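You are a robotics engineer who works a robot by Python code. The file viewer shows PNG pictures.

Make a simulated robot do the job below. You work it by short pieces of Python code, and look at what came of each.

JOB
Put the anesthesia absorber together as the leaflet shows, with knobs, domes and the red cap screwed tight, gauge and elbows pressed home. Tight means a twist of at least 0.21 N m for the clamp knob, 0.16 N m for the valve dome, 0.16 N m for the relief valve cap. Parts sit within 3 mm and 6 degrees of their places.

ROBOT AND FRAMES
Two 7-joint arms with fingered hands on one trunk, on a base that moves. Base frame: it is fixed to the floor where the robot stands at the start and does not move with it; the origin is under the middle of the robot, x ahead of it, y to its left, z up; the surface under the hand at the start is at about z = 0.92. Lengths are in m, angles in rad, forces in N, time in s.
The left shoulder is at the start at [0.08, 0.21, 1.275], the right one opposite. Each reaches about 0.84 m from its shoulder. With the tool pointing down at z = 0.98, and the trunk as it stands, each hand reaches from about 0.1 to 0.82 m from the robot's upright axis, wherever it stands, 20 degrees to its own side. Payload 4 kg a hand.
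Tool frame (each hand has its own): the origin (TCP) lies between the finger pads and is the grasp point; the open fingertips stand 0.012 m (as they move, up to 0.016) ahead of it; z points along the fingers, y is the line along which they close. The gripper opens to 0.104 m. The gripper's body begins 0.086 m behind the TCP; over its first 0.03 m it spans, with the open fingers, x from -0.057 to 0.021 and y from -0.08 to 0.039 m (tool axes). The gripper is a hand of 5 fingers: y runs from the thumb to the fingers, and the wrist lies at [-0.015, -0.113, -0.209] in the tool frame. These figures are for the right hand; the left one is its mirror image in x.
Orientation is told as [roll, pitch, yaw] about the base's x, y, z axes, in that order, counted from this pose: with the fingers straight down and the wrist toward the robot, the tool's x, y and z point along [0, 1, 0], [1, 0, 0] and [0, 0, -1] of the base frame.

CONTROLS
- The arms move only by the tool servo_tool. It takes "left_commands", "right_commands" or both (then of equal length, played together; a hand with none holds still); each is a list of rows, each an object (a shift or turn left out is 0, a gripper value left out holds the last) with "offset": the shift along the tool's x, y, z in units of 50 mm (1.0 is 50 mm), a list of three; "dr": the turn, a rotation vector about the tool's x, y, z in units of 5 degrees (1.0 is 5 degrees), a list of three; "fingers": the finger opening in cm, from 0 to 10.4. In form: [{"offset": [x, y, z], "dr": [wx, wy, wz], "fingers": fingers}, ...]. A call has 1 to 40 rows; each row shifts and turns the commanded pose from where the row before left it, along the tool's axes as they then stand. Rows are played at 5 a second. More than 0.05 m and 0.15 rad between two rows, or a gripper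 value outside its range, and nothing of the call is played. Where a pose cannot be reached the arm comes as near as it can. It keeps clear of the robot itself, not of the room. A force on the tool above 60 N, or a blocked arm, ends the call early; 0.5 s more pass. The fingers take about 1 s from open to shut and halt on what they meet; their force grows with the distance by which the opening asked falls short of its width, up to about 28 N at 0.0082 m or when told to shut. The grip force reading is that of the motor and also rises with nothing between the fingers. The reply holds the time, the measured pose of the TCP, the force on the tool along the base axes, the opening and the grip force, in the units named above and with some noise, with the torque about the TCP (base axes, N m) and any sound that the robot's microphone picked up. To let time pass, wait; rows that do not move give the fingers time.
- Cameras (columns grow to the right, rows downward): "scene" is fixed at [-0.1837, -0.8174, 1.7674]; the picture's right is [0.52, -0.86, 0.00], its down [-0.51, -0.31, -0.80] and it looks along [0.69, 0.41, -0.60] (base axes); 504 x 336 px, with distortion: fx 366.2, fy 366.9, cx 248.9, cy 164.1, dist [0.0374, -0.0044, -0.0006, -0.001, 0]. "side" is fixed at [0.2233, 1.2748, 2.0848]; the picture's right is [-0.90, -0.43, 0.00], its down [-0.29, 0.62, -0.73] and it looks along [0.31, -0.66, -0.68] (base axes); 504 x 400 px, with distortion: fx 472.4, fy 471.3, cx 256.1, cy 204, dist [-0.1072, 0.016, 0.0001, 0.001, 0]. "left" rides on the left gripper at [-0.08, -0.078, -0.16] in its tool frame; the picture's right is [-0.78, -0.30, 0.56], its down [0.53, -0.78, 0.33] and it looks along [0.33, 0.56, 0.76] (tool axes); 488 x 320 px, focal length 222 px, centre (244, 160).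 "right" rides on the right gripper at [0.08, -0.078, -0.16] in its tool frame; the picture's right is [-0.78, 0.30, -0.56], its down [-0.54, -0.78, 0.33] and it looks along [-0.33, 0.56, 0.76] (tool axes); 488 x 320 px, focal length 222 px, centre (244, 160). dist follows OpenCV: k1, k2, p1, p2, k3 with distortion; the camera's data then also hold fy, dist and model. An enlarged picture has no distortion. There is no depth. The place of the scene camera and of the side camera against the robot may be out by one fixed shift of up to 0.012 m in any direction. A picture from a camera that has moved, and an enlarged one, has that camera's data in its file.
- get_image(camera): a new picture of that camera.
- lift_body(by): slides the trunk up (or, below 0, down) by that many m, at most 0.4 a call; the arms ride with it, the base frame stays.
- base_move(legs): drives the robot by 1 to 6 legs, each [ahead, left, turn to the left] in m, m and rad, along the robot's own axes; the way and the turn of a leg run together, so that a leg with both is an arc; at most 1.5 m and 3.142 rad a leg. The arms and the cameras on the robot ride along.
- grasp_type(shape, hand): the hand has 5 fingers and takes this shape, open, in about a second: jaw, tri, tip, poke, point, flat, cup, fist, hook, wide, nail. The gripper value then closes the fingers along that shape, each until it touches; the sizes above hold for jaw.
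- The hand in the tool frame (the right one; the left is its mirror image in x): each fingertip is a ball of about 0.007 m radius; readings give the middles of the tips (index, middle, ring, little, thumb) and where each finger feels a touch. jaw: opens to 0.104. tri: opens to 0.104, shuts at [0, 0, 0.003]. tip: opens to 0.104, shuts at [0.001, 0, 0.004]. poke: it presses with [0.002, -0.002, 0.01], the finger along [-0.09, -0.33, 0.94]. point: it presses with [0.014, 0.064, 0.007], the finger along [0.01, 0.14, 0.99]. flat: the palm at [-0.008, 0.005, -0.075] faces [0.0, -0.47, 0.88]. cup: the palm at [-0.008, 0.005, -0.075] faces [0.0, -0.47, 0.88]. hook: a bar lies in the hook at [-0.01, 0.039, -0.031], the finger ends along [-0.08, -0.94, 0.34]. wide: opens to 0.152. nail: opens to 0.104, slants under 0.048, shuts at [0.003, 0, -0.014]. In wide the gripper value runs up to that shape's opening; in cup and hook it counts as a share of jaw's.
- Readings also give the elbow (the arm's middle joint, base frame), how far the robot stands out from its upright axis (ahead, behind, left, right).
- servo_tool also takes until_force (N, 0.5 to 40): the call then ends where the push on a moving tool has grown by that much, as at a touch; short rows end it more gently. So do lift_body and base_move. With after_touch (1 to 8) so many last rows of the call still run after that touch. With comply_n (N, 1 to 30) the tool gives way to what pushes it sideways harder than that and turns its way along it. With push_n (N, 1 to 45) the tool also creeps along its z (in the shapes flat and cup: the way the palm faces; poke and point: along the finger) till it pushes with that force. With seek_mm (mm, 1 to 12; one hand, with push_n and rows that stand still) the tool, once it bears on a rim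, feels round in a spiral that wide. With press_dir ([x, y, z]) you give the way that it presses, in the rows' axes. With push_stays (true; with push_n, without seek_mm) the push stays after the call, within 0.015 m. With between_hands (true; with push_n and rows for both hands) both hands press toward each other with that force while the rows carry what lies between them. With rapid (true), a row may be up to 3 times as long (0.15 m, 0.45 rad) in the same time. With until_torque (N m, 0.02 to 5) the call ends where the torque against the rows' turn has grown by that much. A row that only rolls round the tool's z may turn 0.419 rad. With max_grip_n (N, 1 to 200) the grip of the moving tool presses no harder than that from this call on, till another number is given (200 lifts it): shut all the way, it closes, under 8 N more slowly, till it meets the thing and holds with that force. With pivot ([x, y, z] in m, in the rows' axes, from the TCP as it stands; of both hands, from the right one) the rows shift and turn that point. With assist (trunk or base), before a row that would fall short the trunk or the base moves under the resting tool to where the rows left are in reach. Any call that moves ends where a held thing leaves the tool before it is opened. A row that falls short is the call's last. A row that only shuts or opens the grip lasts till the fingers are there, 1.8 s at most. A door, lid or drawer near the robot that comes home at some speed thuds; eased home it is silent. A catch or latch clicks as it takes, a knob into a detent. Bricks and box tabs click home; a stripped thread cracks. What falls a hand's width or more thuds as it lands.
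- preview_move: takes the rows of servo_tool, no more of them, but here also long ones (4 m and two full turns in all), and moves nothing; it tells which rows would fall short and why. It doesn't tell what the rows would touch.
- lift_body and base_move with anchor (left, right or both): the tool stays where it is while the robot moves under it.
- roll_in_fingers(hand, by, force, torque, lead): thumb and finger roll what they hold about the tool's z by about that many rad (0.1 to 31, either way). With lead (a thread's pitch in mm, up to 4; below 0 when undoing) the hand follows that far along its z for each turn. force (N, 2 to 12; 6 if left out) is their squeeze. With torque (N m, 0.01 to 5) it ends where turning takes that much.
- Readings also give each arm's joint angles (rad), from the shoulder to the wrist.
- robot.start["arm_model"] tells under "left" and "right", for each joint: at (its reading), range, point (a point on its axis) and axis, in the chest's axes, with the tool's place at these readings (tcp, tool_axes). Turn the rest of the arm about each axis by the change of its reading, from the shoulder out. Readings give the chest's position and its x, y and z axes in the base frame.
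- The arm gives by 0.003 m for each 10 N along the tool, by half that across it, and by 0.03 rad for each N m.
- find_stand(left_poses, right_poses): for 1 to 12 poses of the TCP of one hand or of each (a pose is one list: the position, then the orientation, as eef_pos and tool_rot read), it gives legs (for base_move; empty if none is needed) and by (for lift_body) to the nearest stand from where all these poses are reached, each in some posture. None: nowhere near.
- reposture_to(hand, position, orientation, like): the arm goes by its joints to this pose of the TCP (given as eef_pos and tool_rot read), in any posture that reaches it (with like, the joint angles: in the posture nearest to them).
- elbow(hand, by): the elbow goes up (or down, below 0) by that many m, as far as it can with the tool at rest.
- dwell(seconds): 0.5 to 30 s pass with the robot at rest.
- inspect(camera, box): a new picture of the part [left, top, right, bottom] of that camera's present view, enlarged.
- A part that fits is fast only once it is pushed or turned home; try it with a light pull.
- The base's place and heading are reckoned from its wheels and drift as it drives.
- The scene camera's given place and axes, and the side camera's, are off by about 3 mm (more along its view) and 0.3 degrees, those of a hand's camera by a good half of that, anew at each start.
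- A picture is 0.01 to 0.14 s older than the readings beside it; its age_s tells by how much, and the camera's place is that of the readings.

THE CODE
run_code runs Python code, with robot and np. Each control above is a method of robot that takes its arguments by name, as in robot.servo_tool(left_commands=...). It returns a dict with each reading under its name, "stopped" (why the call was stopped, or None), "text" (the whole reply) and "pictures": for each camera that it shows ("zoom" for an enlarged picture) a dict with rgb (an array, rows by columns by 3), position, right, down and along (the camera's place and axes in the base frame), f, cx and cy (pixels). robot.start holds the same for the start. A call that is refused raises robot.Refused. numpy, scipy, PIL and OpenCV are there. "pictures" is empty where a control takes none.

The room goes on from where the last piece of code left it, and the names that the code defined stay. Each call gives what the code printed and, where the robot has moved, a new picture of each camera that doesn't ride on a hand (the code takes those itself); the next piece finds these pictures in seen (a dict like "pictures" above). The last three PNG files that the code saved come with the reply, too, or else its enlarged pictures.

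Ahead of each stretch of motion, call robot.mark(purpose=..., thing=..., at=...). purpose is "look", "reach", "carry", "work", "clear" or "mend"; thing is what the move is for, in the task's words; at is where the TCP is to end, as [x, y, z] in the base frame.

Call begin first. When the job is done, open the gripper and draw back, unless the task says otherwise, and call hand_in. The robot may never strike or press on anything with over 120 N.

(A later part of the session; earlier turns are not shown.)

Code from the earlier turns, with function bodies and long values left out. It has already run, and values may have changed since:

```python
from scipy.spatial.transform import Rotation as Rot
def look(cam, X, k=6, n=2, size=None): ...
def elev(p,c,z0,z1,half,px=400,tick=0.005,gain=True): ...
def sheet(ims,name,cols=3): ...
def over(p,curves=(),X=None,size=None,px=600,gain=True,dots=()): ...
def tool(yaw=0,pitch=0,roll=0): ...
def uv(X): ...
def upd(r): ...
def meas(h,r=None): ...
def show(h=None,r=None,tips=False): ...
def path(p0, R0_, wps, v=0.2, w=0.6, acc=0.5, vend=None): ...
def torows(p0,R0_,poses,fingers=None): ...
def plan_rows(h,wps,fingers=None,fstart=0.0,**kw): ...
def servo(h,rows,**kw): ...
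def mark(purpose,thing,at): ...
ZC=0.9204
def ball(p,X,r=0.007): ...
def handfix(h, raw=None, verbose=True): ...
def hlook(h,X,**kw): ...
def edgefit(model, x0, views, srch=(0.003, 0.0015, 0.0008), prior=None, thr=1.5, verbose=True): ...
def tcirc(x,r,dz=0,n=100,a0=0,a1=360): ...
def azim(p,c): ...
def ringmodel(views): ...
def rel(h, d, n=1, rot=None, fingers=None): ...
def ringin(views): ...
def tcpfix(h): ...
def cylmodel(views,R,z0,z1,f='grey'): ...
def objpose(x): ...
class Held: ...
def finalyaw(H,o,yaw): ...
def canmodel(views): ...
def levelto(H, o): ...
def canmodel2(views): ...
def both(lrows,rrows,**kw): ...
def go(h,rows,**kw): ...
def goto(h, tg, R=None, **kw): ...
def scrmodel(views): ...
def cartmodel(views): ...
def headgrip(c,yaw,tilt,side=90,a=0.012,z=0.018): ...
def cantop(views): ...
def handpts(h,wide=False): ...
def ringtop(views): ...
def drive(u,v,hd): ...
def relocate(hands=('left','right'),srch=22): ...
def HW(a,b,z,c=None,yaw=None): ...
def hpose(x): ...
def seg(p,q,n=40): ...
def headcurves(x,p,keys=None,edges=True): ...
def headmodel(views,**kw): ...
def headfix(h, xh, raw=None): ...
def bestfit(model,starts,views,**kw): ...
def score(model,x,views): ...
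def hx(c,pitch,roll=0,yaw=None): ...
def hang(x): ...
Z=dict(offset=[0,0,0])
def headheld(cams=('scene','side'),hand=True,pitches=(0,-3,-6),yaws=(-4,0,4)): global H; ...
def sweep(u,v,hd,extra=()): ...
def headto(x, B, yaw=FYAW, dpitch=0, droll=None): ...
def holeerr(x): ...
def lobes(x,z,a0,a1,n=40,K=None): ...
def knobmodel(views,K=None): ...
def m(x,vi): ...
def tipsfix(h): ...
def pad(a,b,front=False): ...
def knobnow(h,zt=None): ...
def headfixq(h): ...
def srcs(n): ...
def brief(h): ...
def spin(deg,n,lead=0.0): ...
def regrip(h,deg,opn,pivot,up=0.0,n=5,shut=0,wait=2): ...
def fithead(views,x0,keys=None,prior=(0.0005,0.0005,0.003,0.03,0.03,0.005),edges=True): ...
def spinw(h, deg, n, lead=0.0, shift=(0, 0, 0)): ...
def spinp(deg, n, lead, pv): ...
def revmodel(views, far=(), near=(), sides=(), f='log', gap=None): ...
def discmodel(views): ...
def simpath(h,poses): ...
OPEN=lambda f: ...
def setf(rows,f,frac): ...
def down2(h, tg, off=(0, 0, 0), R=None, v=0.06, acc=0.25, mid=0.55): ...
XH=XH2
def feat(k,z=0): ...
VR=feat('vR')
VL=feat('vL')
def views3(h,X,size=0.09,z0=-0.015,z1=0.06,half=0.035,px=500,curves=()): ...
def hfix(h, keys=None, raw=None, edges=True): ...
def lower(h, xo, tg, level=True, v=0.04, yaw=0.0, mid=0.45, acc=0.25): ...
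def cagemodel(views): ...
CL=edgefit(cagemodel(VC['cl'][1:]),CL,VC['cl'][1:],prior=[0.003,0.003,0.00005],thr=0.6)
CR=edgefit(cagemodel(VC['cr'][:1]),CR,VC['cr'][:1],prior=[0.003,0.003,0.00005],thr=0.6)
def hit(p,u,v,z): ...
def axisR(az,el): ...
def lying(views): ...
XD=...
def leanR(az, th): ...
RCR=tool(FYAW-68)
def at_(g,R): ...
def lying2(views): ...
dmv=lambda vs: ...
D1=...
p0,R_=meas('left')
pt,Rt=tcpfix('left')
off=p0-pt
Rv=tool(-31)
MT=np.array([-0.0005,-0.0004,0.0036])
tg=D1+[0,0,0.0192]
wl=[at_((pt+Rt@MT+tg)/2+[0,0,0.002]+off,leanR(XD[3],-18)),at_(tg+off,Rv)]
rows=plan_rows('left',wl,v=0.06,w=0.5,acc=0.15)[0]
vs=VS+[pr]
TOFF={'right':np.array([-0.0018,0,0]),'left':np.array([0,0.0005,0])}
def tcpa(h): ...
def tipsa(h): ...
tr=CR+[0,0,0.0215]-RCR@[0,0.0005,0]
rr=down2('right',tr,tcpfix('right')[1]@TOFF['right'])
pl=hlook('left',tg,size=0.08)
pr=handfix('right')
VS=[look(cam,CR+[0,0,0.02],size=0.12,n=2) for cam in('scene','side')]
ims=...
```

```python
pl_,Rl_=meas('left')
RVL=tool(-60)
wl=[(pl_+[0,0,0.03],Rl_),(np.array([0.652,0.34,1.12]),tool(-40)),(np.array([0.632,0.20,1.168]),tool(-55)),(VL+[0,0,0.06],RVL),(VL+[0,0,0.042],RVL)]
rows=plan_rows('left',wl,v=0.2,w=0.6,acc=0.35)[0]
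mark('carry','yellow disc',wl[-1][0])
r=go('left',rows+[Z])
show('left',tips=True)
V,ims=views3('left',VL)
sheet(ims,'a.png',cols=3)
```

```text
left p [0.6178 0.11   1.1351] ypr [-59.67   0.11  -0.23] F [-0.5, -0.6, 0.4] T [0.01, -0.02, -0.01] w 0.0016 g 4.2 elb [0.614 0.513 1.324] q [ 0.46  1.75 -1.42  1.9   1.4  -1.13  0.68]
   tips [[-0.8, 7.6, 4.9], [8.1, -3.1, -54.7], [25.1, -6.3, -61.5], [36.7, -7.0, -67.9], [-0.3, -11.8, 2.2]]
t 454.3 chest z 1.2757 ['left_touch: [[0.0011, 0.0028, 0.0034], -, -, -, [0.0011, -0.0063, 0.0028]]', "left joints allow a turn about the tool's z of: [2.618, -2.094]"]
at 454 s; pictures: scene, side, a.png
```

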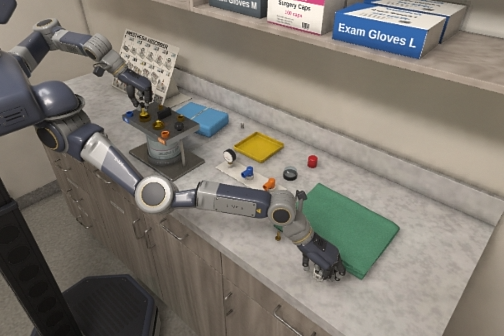

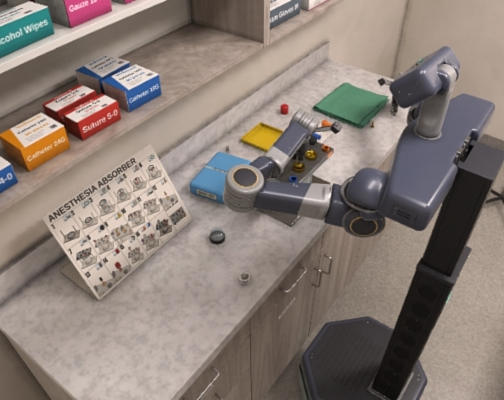

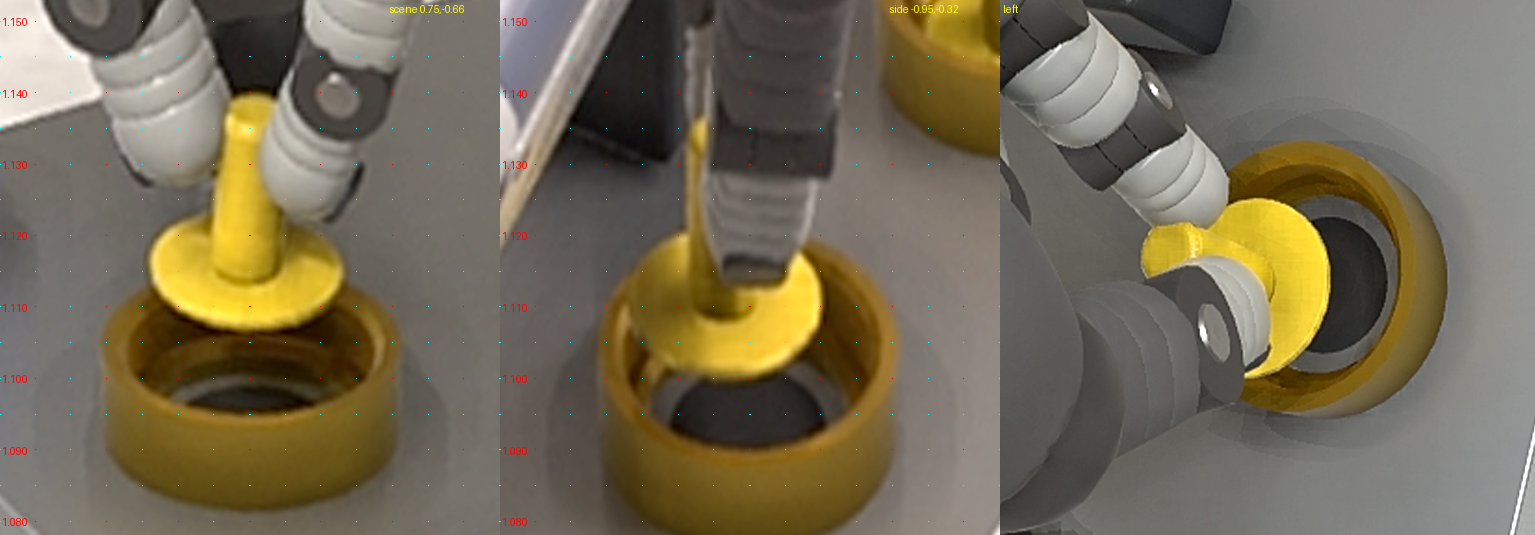

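```python
ph=hfix('left',['vL','vR','out','rel'])
vs=[V[0],V[1],ph]
dm=revmodel(vs,far=[(0.0135,0.0025,30),(0.005,0.0238)],near=[(0.0135,0.0003)],sides=[(0.005,0.004,0.023)],f='yellow')
pt,Rt=tcpfix('left')
x=edgefit(dm,np.r_[VL+[0.0025,0.003,0.019],0,0],vs,prior=[0.003,0.003,0.003,0.1,0.1],thr=0.6,srch=(0.003,0.0015,0.0008))
print('tcp',pt,'disc-seat mm',(x[:3]-VL)*1000,'tilt',np.degrees(x[3:]))
sheet([over(p,[c for c,f,s in dm(x,i)]+[cu for cu,f,s in headcurves(XH,p)],X=VL+[0,0,0.02],size=s_,px=500) for i,(p,s_) in enumerate(zip(vs,(0.07,0.07,0.09)))],'a.png')
```

```text
left head fix mm [-0.54  0.46 -0.28] mrad [ 0.24 -0.72  1.68]
fit [0.6189 0.114  1.1113 0.0662 0.0325] n 258 inl 139 sd mm [0.07 0.07 0.06 5.2  4.9 ]
tcp [0.6174 0.1107 1.1349] disc-seat mm [ 2.2657  4.1616 18.2249] tilt [3.7947 1.8627]
at 454 s; pictures: a.png
```

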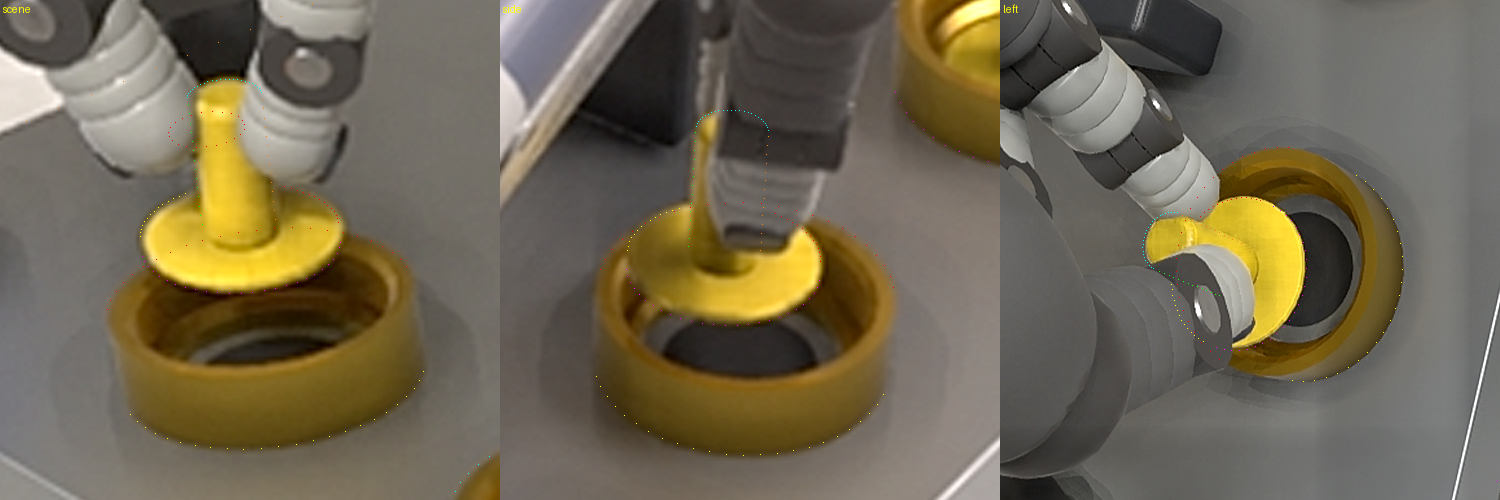

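```python
rows=lower('left',x,VL+[0,0,-0.0003],v=0.025,mid=0.3)
mark('carry','yellow disc',VL+[0,0,0.023])
r=servo('left',rows,until_force=2)
show('left',tips=True)
V,ims=views3('left',VL)
sheet(ims,'a.png',cols=3)
```

```text
left p [0.6139 0.1088 1.1181] ypr [-59.72  -3.9   -0.63] F [1.0, -0.7, 1.7] T [-0.01, 0.02, 0.02] w 0.0015 g 3.5 elb [0.609 0.527 1.308] q [ 0.5   1.69 -1.47  1.98  1.26 -1.05  0.74]
   tips [[-0.8, 7.6, 4.9], [8.1, -3.1, -54.7], [25.1, -6.3, -61.5], [36.7, -7.0, -67.9], [-0.3, -11.8, 2.2]]
t 455.8 chest z 1.2758 ['left_touch: [[0.0011, 0.0035, 0.0033], -, -, -, [0.0018, -0.0063, 0.0033]]', "left joints allow a turn about the tool's z of: [3.316, -2.443]"]
at 456 s; pictures: scene, side, a.png
```

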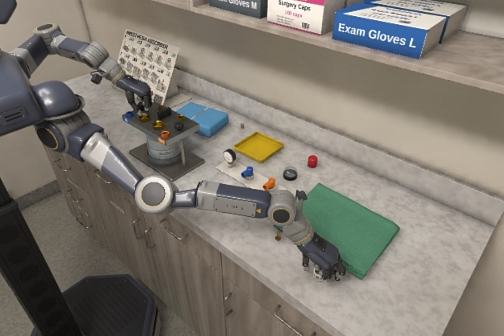

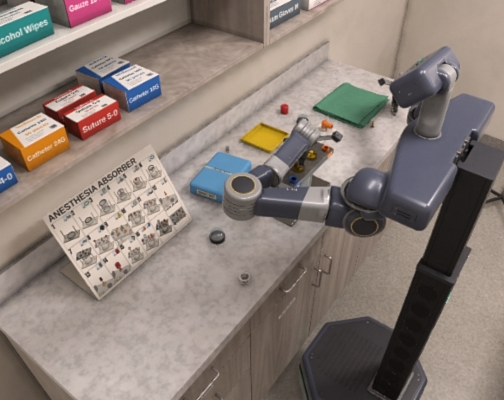

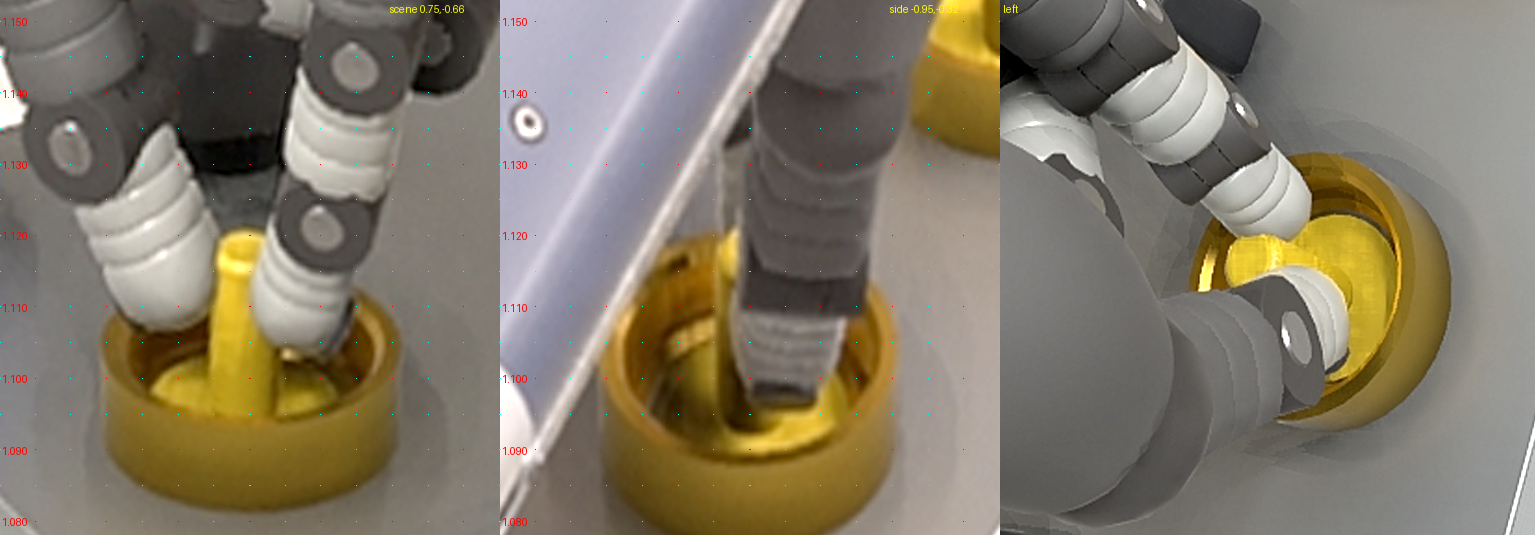

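```python
p0,R_=meas('left')
lr=[dict(offset=[0,0,-0.01],fingers=1.8)]+torows(p0,R_,path(p0,R_,[(p0+[0,0,0.036],None)],v=0.08,acc=0.3))
mark('clear','yellow disc',VL+[0,0,0.06])
r=both(lr,[OPEN(0),Z,Z,Z],max_grip_n=7)
show(tips=True)
V,ims=views3('left',VL)
pr=hlook('right',CR+[0,0,0.02],size=0.1)
VS=[look(cam,CR+[0,0,0.02],size=0.12,n=2) for cam in('scene','side')]
ims+=[over(p,[c for c,f,s in cagemodel([p])(CR,0)],X=CR+[0,0,0.02],size=0.09,px=500) for p in VS+[pr]]
sheet(ims,'a.png',cols=3)
```

```text
left p [0.6144 0.1082 1.1539] ypr [-59.72  -3.9   -0.63] F [0.3, 1.0, 0.0] T [-0.02, 0.0, 0.01] w 0.0157 g 0.0 elb [0.609 0.525 1.328] q [ 0.5   1.75 -1.38  1.95  1.38 -1.11  0.71]
   tips [[0.6, 17.1, 5.4], [8.8, -3.4, -47.1], [24.5, -7.4, -54.6], [36.3, -8.4, -61.9], [-0.1, -17.7, 2.7]]
right p [ 0.4413 -0.6587  0.9424] ypr [-78.46   0.     0.17] F [-0.5, 0.3, 0.8] T [0.01, 0.03, 0.01] w 0.0237 g 6.1 elb [ 0.272 -0.275  1.17 ] q [ 1.28  1.24 -0.9   0.38  0.68 -0.85  0.26]
   tips [[8.4, 18.0, 3.9], [-8.6, 17.8, 4.1], [-25.9, -5.7, -63.3], [-35.9, -6.1, -69.3], [-0.6, -23.2, 2.8]]
t 458.3 chest z 1.2783 ['right_touch: [[0.0059, 0.0137, 0.0039], [-0.0067, 0.0139, 0.0039], -, -, [-0.0006, -0.0182, 0.004]]', "left joints allow a turn about the tool's z of: [2.793, -1.92]", "right joints allow a turn about the tool's z of: [0.524, -0.349]"]
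at 458 s; pictures: scene, side, a.png
```

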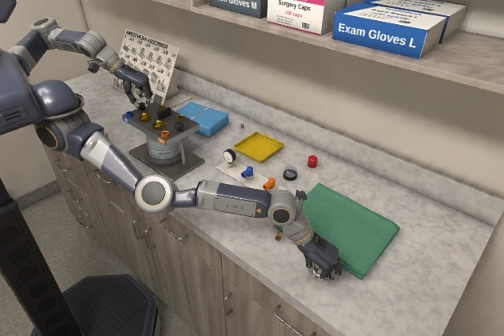

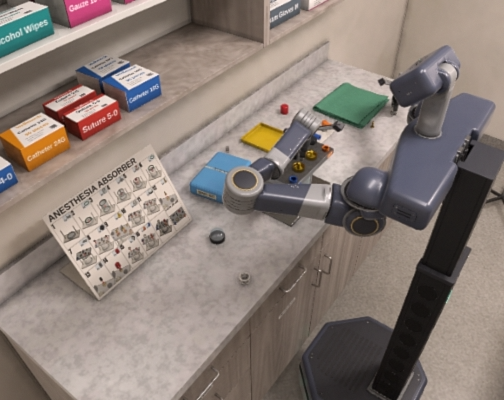

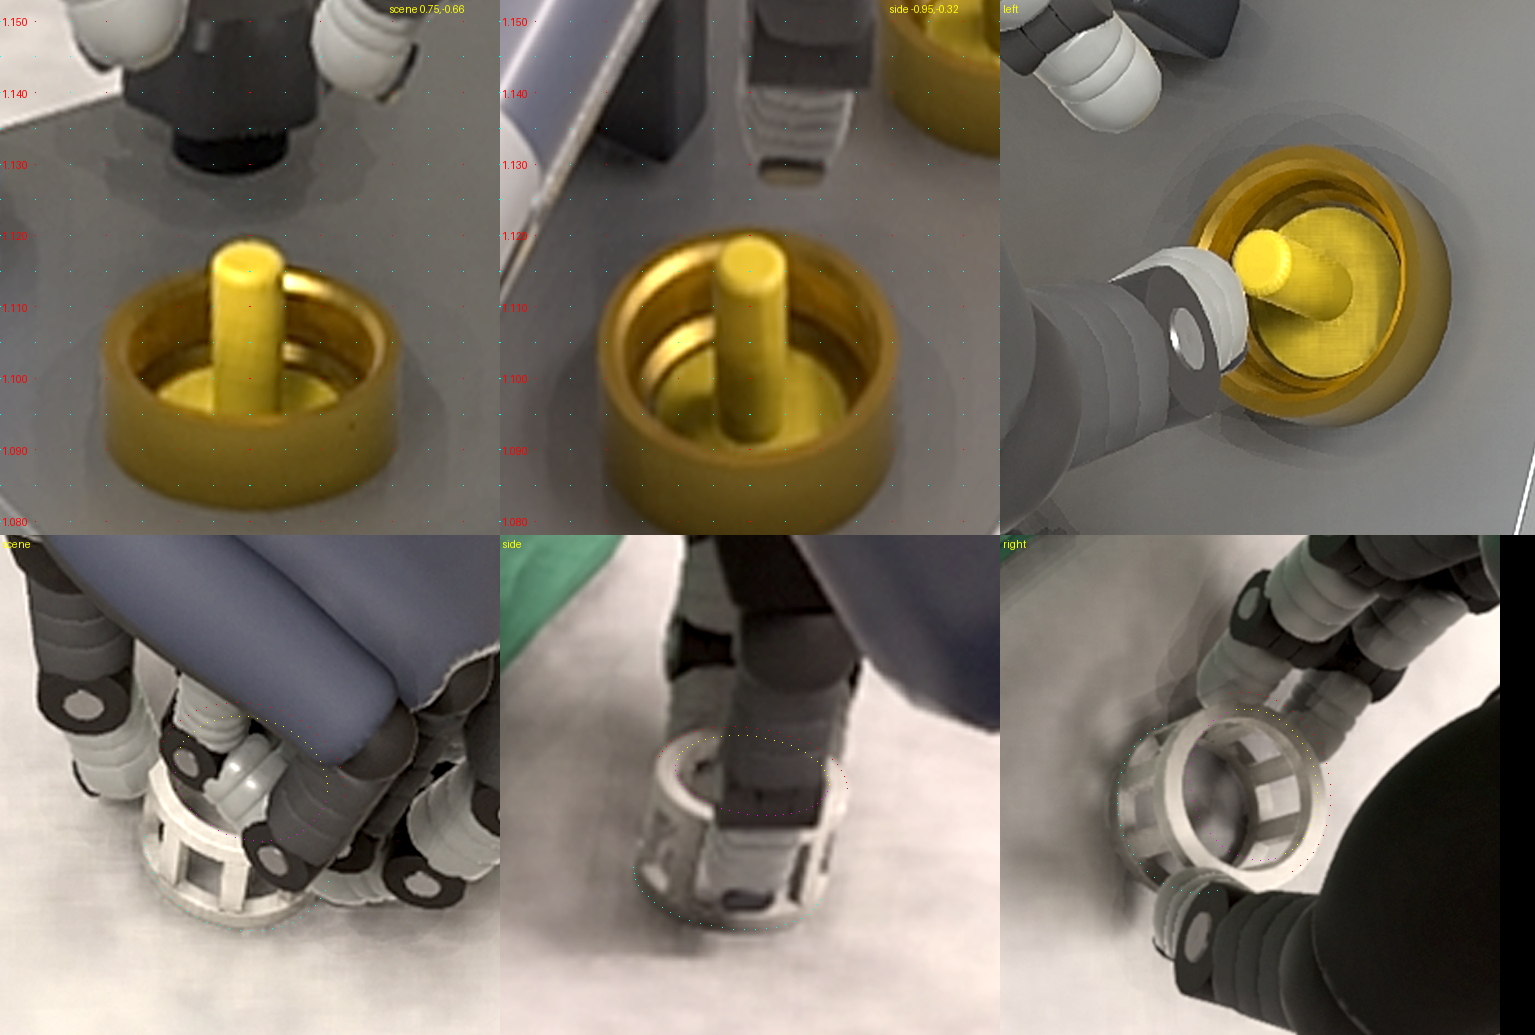

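```python
pl_,Rl_=meas('left');pr_,Rr_=meas('right')
RCL=tool(-30);RVR=tool(45)
wl=[(np.array([0.625,0.24,1.165]),tool(-50)),(np.array([0.634,0.44,1.06]),tool(-35)),(CL+[0,0,0.05],RCL)]
wr=[(pr_+[0,0,0.03],Rr_),(np.array([0.47,-0.50,1.08]),tool(-55)),(np.array([0.565,-0.10,1.178]),tool(25)),(VR+[0,0,0.068],RVR),(VR+[0,0,0.041],RVR)]
lr=plan_rows('left',wl,v=0.2,w=0.6,acc=0.35)[0];rr=plan_rows('right',wr,v=0.23,w=0.65,acc=0.35)[0];print(len(lr),len(rr))
mark('carry','white cage',wr[-1][0])
r=both(lr,rr+[Z])
show(tips=True)
V,ims=views3('right',VR)
sheet(ims,'a.png',cols=3)
```

```text
16 24
left p [0.6358 0.4854 0.9703] ypr [-30.22  -0.11   0.  ] F [0.2, -0.4, -0.5] T [0.0, 0.04, 0.0] w 0.0157 g 0.1 elb [0.282 0.707 1.215] q [ 1.86  1.34 -1.87  2.08  1.28 -0.79 -0.09]
   tips [[0.6, 17.1, 5.4], [8.8, -3.4, -47.1], [24.5, -7.4, -54.6], [36.3, -8.4, -61.9], [-0.1, -17.7, 2.7]]
right p [0.6039 0.0314 1.132 ] ypr [44.84  0.11 -0.17] F [-0.4, -0.5, -0.8] T [0.0, -0.03, 0.02] w 0.0236 g 7.0 elb [ 0.382 -0.251  1.168] q [ 0.88  1.24 -1.04  2.01  1.44 -1.54  0.03]
   tips [[8.4, 18.0, 3.9], [-9.2, 19.1, 4.0], [-24.9, -4.2, -65.8], [-36.9, -4.5, -71.3], [-1.4, -22.8, 2.7]]
t 464.5 chest z 1.2761 ['right_touch: [[0.0065, 0.015, 0.0036], [-0.0058, 0.0144, 0.0037], -, -, [-0.0006, -0.0173, 0.0027]]', "left joints allow a turn about the tool's z of: [3.316, -1.571]", "right joints allow a turn about the tool's z of: [2.094, -2.618]"]
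at 465 s; pictures: scene, side, a.png
```

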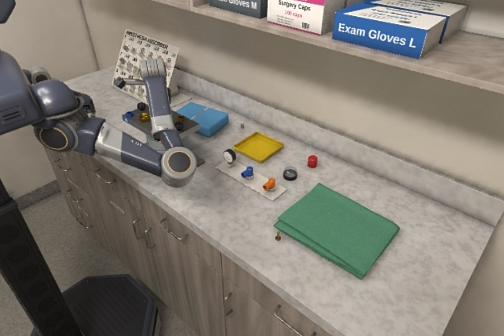

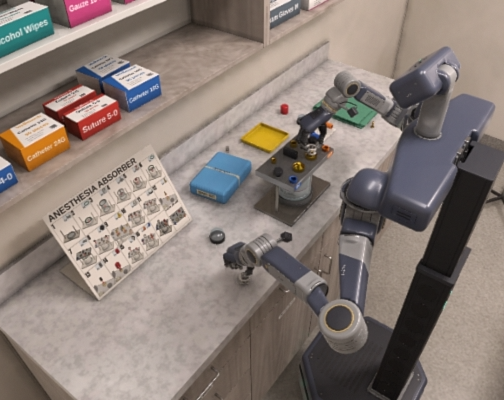

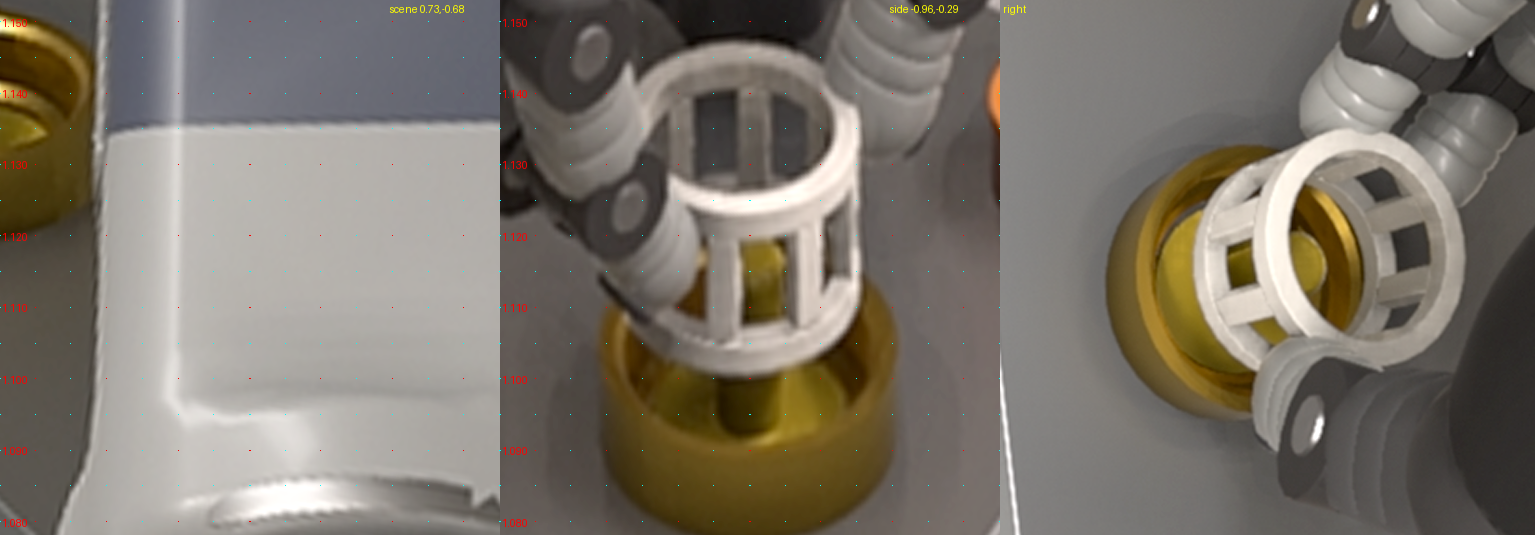

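```python
ph=hfix('right',['vL','vR','g','in','rel'])
vs=[V[1],ph]
def cage2(vs): return revmodel(vs,far=[(0.0167,0.0218),(0.0135,0.022)],near=[(0.0167,0.0003),(0.0135,0.022),(0.0167,0.0218)],sides=[],f='grey')
cm=cage2(vs);pt,Rt=tcpa('right')
x=bestfit(cm,[np.r_[VR+[0.001+i,j,0.02],0,0] for i in(-0.001,0.001) for j in(-0.002,0,0.002)],vs,prior=[0.003,0.003,0.003,0.1,0.1],thr=1.0,srch=(0.002,0.0012,0.0008))
print('tcp',pt,'cage-seat mm',(x[:3]-VR)*1000,'tilt',np.degrees(x[3:]))
sheet([over(p,[c for c,f,s in cm(x,i)]+[cu for cu,f,s in headcurves(XH,p)],X=VR+[0,0,0.025],size=s_,px=700) for i,(p,s_) in enumerate(zip(vs,(0.07,0.08)))],'a.png')
```

```text
right head fix mm [-3.1   1.16  0.14] mrad [-0.84  0.87 -3.31]
scores [np.float32(13.88), np.float32(13.87), np.float32(13.87), np.float32(13.86), np.float32(11.58), np.float32(9.8)] [0.6029 0.0309 1.1121 0.0333 0.0063]
tcp [0.602  0.0308 1.1321] cage-seat mm [ 1.3185 -0.3208 19.0253] tilt [1.9064 0.3626]
at 465 s; pictures: a.png
```

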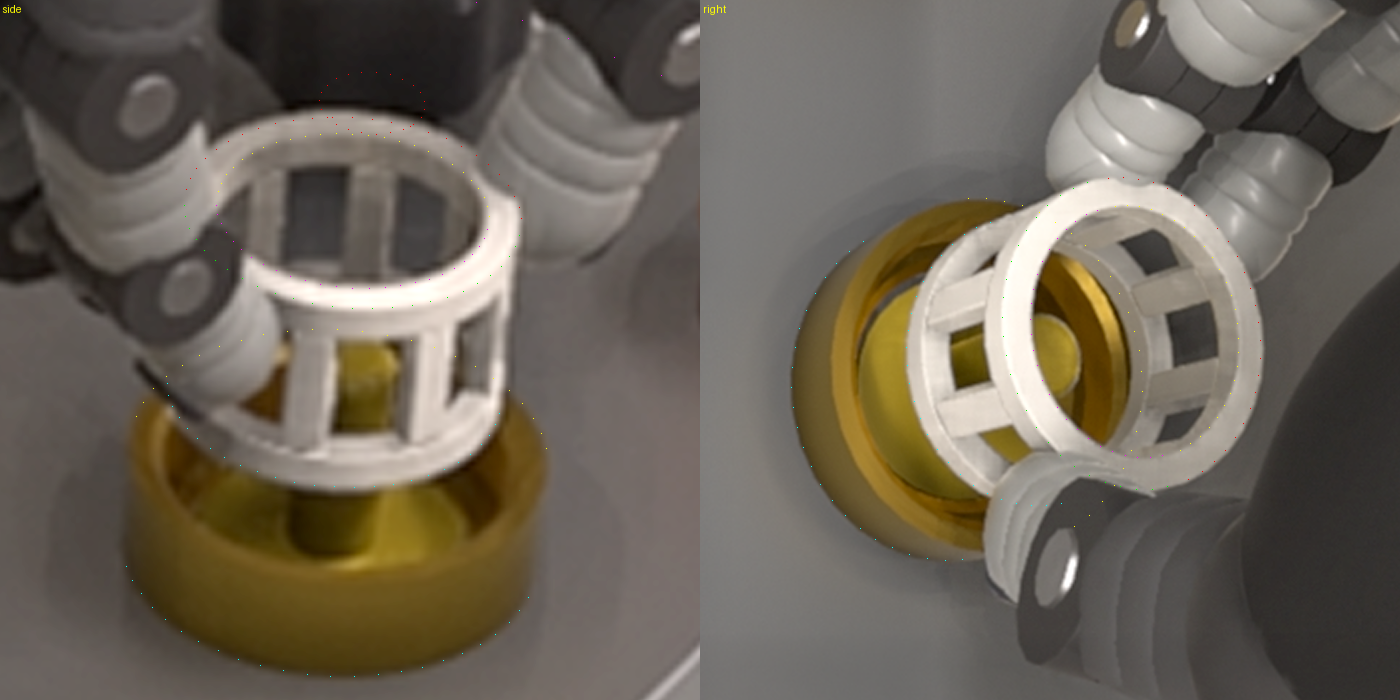

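```python
rows=lower('right',x,VR+[0,0,0.0025],v=0.022,mid=0.3)
mark('carry','white cage',VR+[0,0,0.024])
r=servo('right',rows,until_force=2.5)
show('right',tips=True)
V,ims=views3('right',VR)
ph=hfix('right',['vL','vR','g','in','rel'])
vs=[V[1],ph];cm=cage2(vs)
x=bestfit(cm,[np.r_[VR+[0,0,k],0,0] for k in(0.003,0.005,0.008,0.011)],vs,prior=[0.003,0.003,0.003,0.1,0.1],thr=1.0,srch=(0.002,0.0012,0.0008))
print('cage-seat mm',(x[:3]-VR)*1000,'tilt',np.degrees(x[3:]))
sheet([over(p,[c for c,f,s in cm(x,i)],X=VR+[0,0,0.015],size=s_,px=600) for i,(p,s_) in enumerate(zip(vs,(0.07,0.08)))],'a.png')
```

```text
right p [0.6018 0.0322 1.1162] ypr [44.84  1.32 -1.55] F [0.1, -0.9, 1.5] T [-0.01, -0.03, -0.01] w 0.0235 g 6.9 elb [ 0.378 -0.251  1.162] q [ 0.88  1.22 -1.08  2.03  1.38 -1.53  0.03]
   tips [[8.4, 18.0, 3.9], [-8.6, 17.4, 3.9], [-24.9, -4.2, -65.8], [-36.9, -4.5, -71.3], [0.0, -22.8, 2.7]]
t 465.8 chest z 1.2761 ['right_touch: [[0.006, 0.0141, 0.0035], [-0.007, 0.014, 0.0038], -, -, [-0.0002, -0.0171, 0.0037]]', "right joints allow a turn about the tool's z of: [2.618, -3.142]"]
right head fix mm [-1.88  0.3  -0.41] mrad [ 1.3   1.37 -1.75]
scores [np.float32(12.52), np.float32(12.49), np.float32(8.22), np.float32(5.87)] [ 0.601   0.0315  1.0968  0.0019 -0.0033]
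cage-seat mm [-0.5301  0.2186  3.6872] tilt [ 0.1106 -0.1871]
at 466 s; pictures: scene, side, a.png
```

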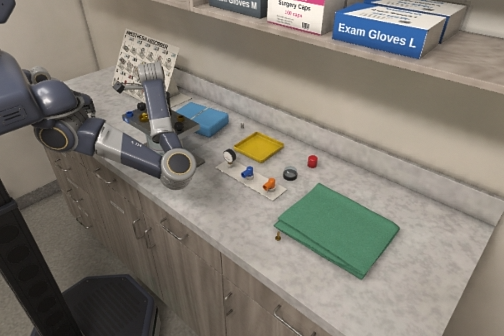

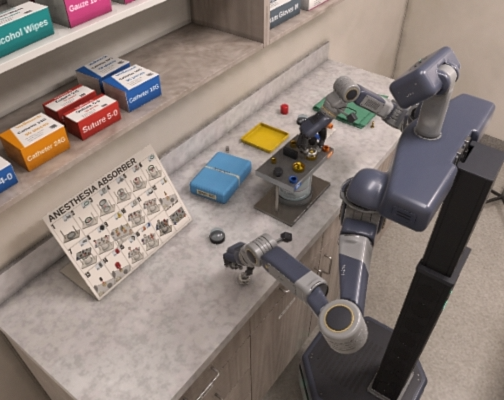

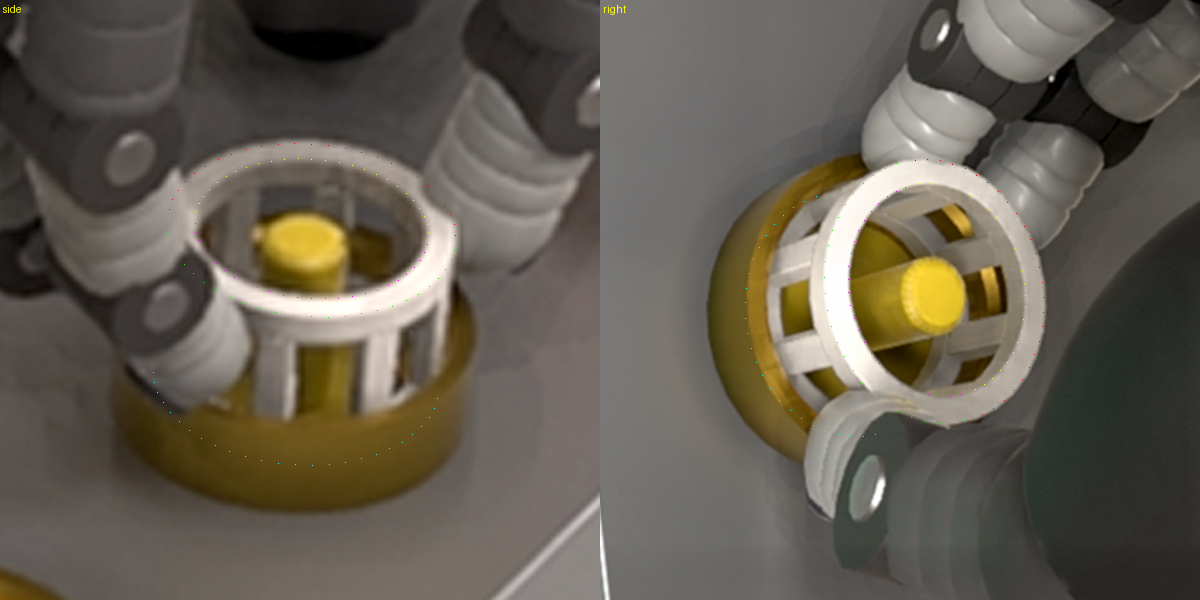

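```python
mark('reach','white cage',CL+[0,0,0.0225])
r=upd(robot.grasp_type(shape='tri',hand='left'))
show('left',tips=True)
pl=handfix('left')
pd=look('side',CL+[0,0,0.02],size=0.14,n=3)
CL=edgefit(cagemodel([pl,pd]),CL,[pl,pd],prior=[0.003,0.003,0.00005],thr=0.6);print(tcpa('left')[0])
ims=[over(p,[ball(p,t) for t in tipsa('left')[[0,1,4]]]+[c for c,f,s in cagemodel([p])(CL,0)],X=CL+[0,0,0.03],size=0.14,px=500) for p in(pd,pl)]
sheet(ims,'a.png')
DL=np.array([0.795,0.366,ZC]);DR=np.array([0.791,-0.402,ZC]);VM={};ims=[]
for nm,D in(('l',DL),('r',DR)):
    VM[nm]=[look(cam,D+[0,0,0.02],size=0.09,n=4) for cam in('scene','side')]
    ims+=[elev(p,D,ZC-0.03,ZC+0.065,0.035,px=420) for p in VM[nm]]
sheet(ims,'b.png',cols=4)
```

```text
left p [0.6359 0.4855 0.9703] ypr [-30.39  -0.11  -0.06] F [-0.8, -0.6, 1.0] T [-0.04, 0.01, 0.03] w 0.0937 g 0.0 elb [0.282 0.707 1.215] q [ 1.86  1.34 -1.87  2.08  1.28 -0.79 -0.09]
   tips [[-9.2, 58.6, 2.7], [10.2, 52.5, 4.5], [24.5, -7.4, -54.6], [36.3, -8.4, -61.9], [0.0, -58.0, 1.5]]
t 466.7 chest z 1.2761 ['right_touch: [[0.0064, 0.0141, 0.0025], [-0.0073, 0.0144, 0.0046], -, -, [-0.0003, -0.0171, 0.0046]]']
left n 123 map-minus-seen mm [-1.99  3.51] mad [0.19 0.2 ] at [0.83 0.3 ]
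left cam shift mm [-0.6   1.85 -1.05] rot mrad [ 1.53 -0.55  1.22] res 0.14
fit [0.6341 0.4856 0.9207] n 196 inl 172 sd mm [0.05 0.04 0.07]
[0.6358 0.4875 0.9694]
at 489 s; pictures: scene, side, a.png, b.png
```

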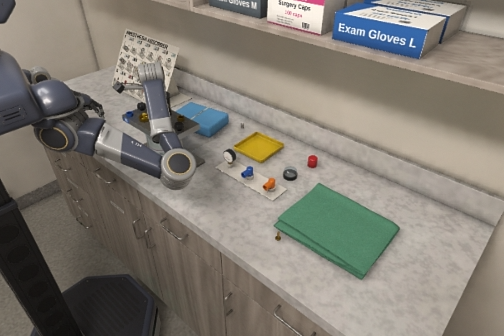

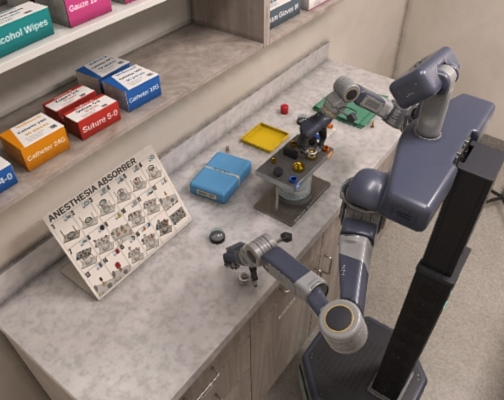

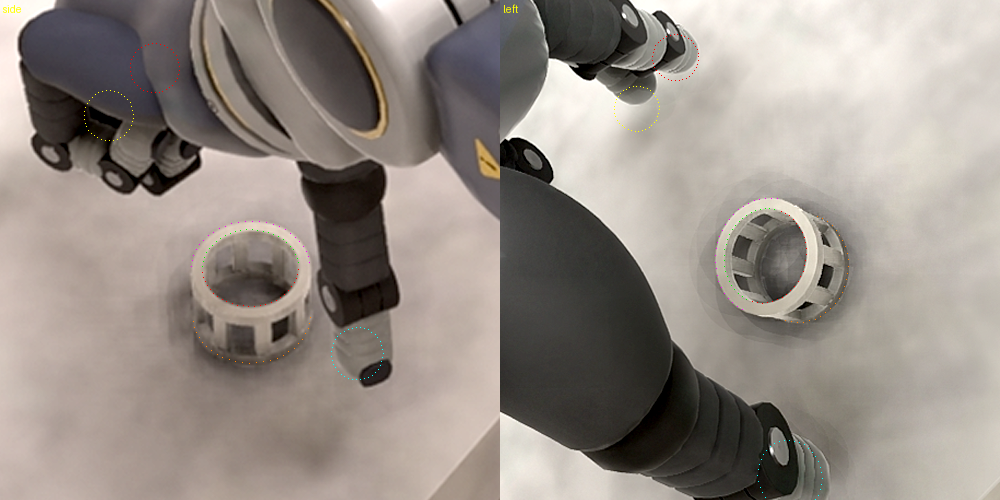

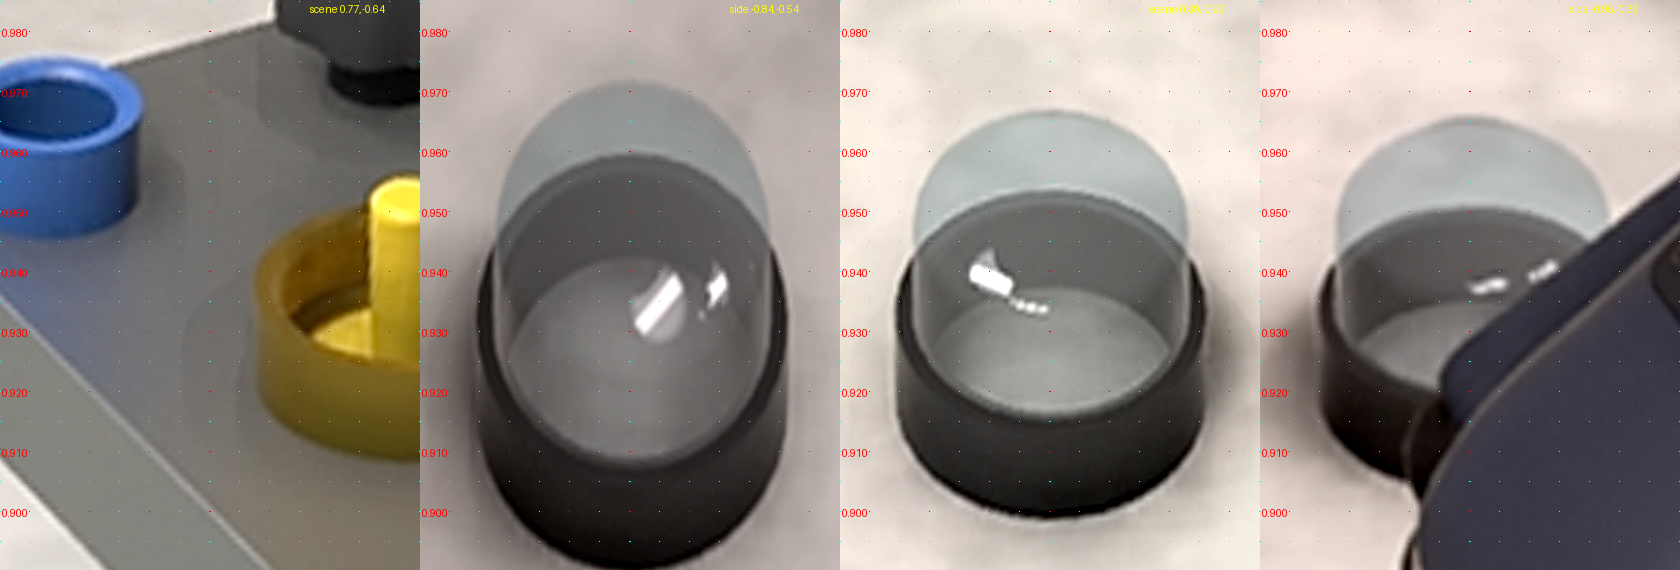

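```python
CL[2]=ZC
tl=CL+[0,0,0.0225]-RCL@[0,-0.001,0]
lr=down2('left',tl,tcpfix('left')[1]@TOFF['left']);lr[0]['fingers']=5.2
p0,R_=meas('right')
rr=[OPEN(4.3)]+torows(p0,R_,path(p0,R_,[(p0+[0,0,0.036],None)],v=0.08,acc=0.3))
mark('reach','white cage',tl)
r=both(lr,rr)
show(tips=True)
pl=handfix('left');print((tcpa('left')[0]-tl)*1000)
pd=look('side',CL+[0,0,0.02],size=0.12,n=2)
ims=[over(p,[ball(p,t) for t in tipsa('left')[[0,1,4]]]+[c for c,f,s in cagemodel([p])(CL,0)],X=CL+[0,0,0.02],size=0.1,px=500) for p in(pd,pl)]
pd=look('side',VR+[0,0,0.015],size=0.1,n=2)
ims.append(over(pd,[c for c,f,s in cage2([pd])(VR+[0,0,0.004],0)],X=VR+[0,0,0.015],size=0.08,px=500))
sheet(ims,'a.png')
```

```text
left p [0.635  0.483  0.9435] ypr [-30.39  -0.11  -0.06] F [1.1, -0.1, 0.2] T [-0.01, -0.02, -0.01] w 0.0509 g 0.2 elb [0.295 0.71  1.225] q [ 1.82  1.37 -1.99  2.05  1.22 -0.66 -0.04]
   tips [[-8.8, 32.6, 3.9], [8.7, 33.5, 4.0], [25.2, -7.4, -56.5], [36.3, -8.4, -61.9], [-0.6, -31.9, 2.8]]
right p [0.6027 0.033  1.1525] ypr [44.84  1.43 -1.55] F [0.8, 0.2, 0.9] T [-0.01, 0.0, 0.01] w 0.0422 g 0.0 elb [ 0.392 -0.25   1.188] q [ 0.84  1.31 -0.99  2.    1.47 -1.58  0.07]
   tips [[9.4, 28.7, 3.4], [-8.4, 28.7, 3.8], [-25.2, -6.4, -56.8], [-35.9, -8.2, -63.0], [1.0, -28.6, 2.9]]
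t 491.7 chest z 1.2763 ["left joints allow a turn about the tool's z of: [3.316, -1.571]", "right joints allow a turn about the tool's z of: [1.745, -2.269]"]
left n 62 map-minus-seen mm [-2.1  1.1] mad [0.16 0.16] at [0.84 0.32]
left cam shift mm [-1.43 -0.03 -0.35] rot mrad [-0.15  0.57  2.32] res 0.1
[-1.0575 -2.1609  0.1887]
at 492 s; pictures: scene, side, a.png
```

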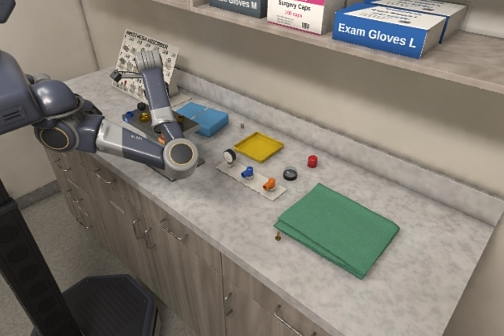

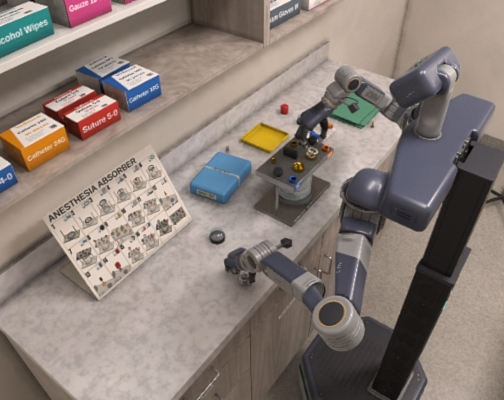

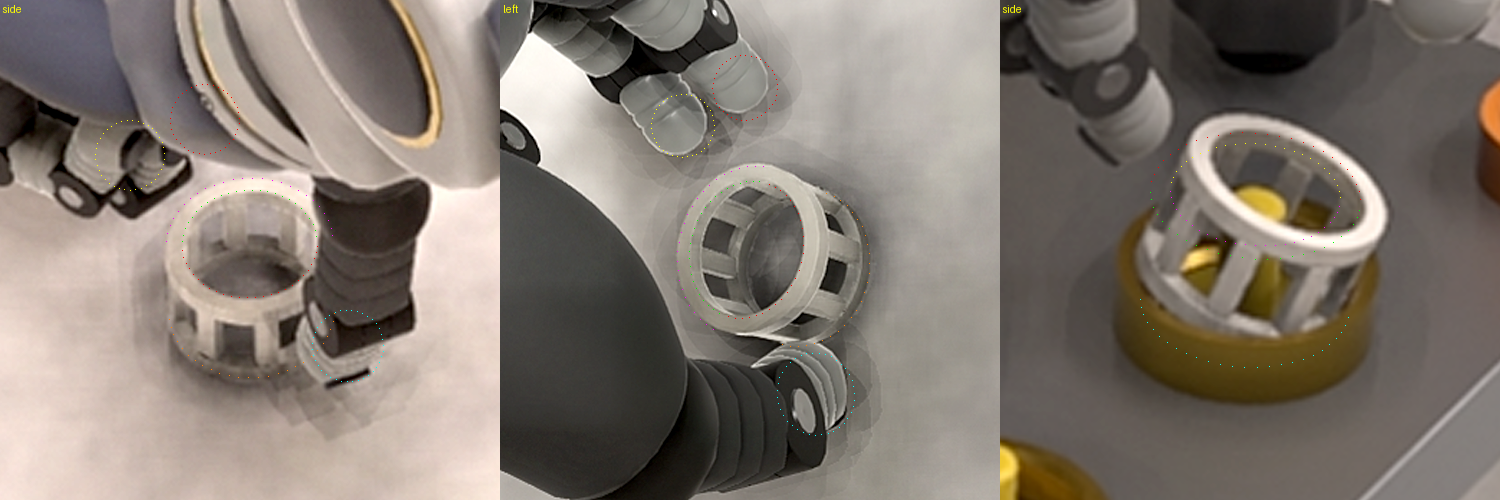

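```python
ph=hfix('right',['vL','g','in','rel'])
pd=look('side',VR+[0,0,0.015],size=0.08,n=4);ps=look('scene',VR+[0,0,0.015],size=0.08,n=4)
vs=[pd,ph];cm=cage2(vs)
x=bestfit(cm,[np.r_[VR+[0,0,0.008],a,b] for a in(-0.1,0.1,0.25) for b in(-0.3,-0.15)],vs,prior=[0.003,0.003,0.003,0.2,0.2],thr=1.0,srch=(0.003,0.002,0.0012,0.0008))
print('cage-seat mm',(x[:3]-VR)*1000,'tilt',np.degrees(x[3:]))
sheet([over(p,[c for c,f,s in cm(x,i)],X=VR+[0,0,0.015],size=0.07,px=600) for i,p in enumerate(vs)]+[over(ps,X=VR+[0,0,0.015],size=0.07,px=600)],'a.png')
```

```text
right head fix mm [-2.96  0.02 -0.81] mrad [ 1.81 -0.08 -3.18]
scores [np.float32(14.05), np.float32(14.05), np.float32(13.01), np.float32(10.32), np.float32(10.31), np.float32(8.78)] [ 0.6034  0.032   1.1002  0.1731 -0.286 ]
cage-seat mm [1.8153 0.7824 7.1344] tilt [  9.9188 -16.3888]
at 492 s; pictures: a.png
```

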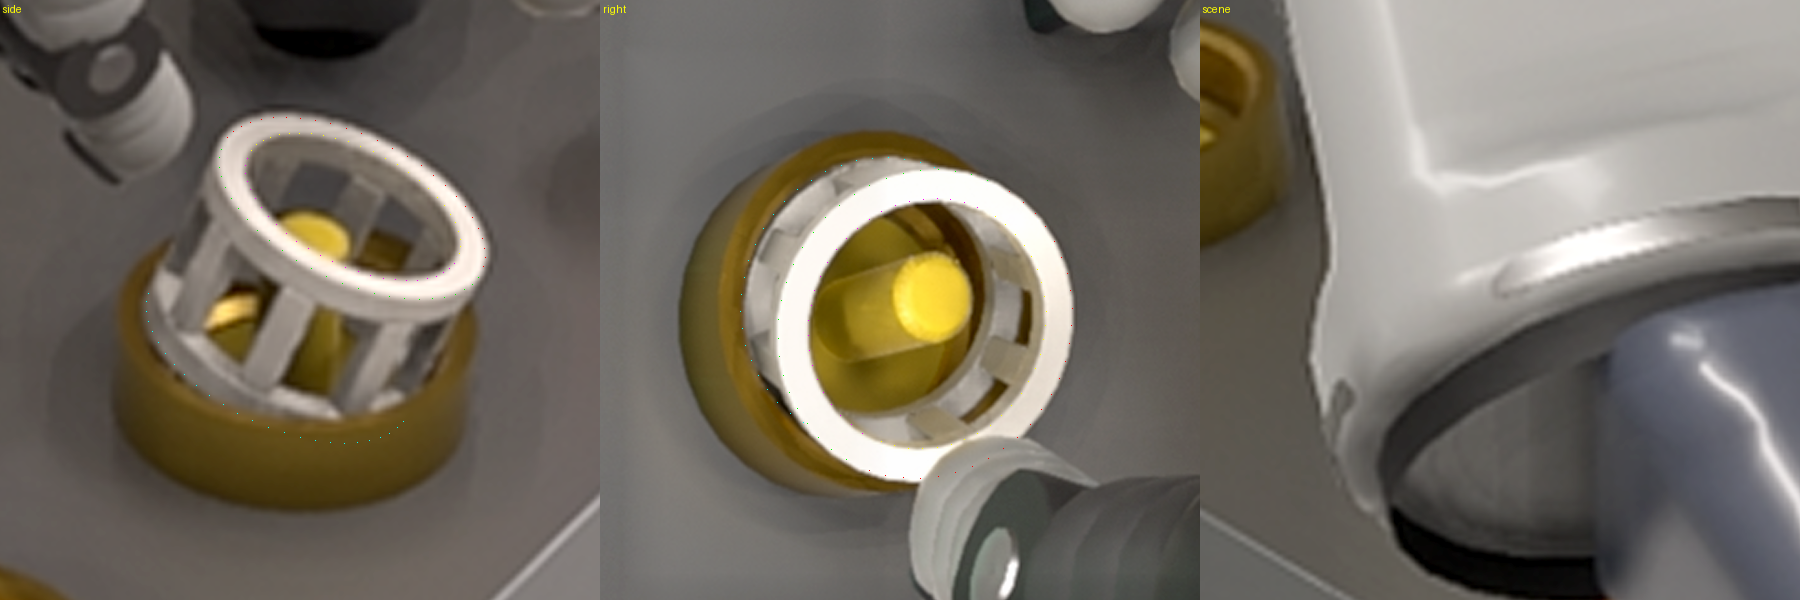

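```python
Rc=Rot.from_rotvec([x[3],x[4],0]).as_matrix();RT=Rc@tool(45)
tg=x[:3]+Rc@[0,0,0.0225]-RT@[0,0.0,0]
p0,R_=meas('right');pt,Rt=tcpa('right');off=p0-pt
Rcmd=RT@Rt.T@R_
rows=plan_rows('right',[(tg+off+Rc@[0,0,0.018],Rcmd),(tg+off,Rcmd)],v=0.05,w=0.4,acc=0.2,fingers=4.6)[0];print(len(rows))
mark('mend','white cage',tg)
r=go('right',rows+[Z],until_force=3)
show('right',tips=True)
ph=hfix('right',['vL','g','in','rel']);print((tcpa('right')[0]-tg)*1000)
pd=look('side',VR+[0,0,0.015],size=0.1,n=3)
vs=[pd,ph];cm=cage2(vs)
sheet([over(p,[ball(p,t) for t in tipsa('right')[[0,1,4]]]+[c for c,f,s in cm(x,i)],X=VR+[0,0,0.02],size=0.09,px=600) for i,p in enumerate(vs)],'a.png')
```

```text
8
right p [0.5982 0.0294 1.1213] ypr [ 46.1  -18.51  -4.87] F [-0.2, 0.0, 0.1] T [0.01, 0.02, 0.0] w 0.0441 g 0.2 elb [ 0.298 -0.219  1.079] q [ 1.14  0.89 -1.07  2.2   1.32 -1.34 -0.24]
   tips [[9.4, 28.7, 3.4], [-8.8, 30.1, 3.9], [-25.7, -7.6, -54.5], [-35.2, -8.2, -62.0], [0.6, -31.2, 3.7]]
t 494.2 chest z 1.2753 ["right joints allow a turn about the tool's z of: [1.222, -3.316]"]
right head fix mm [-0.99  0.16  0.81] mrad [-0.92  2.9   0.35]
[1.0917 0.0167 0.3139]
at 494 s; pictures: scene, side, a.png
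```

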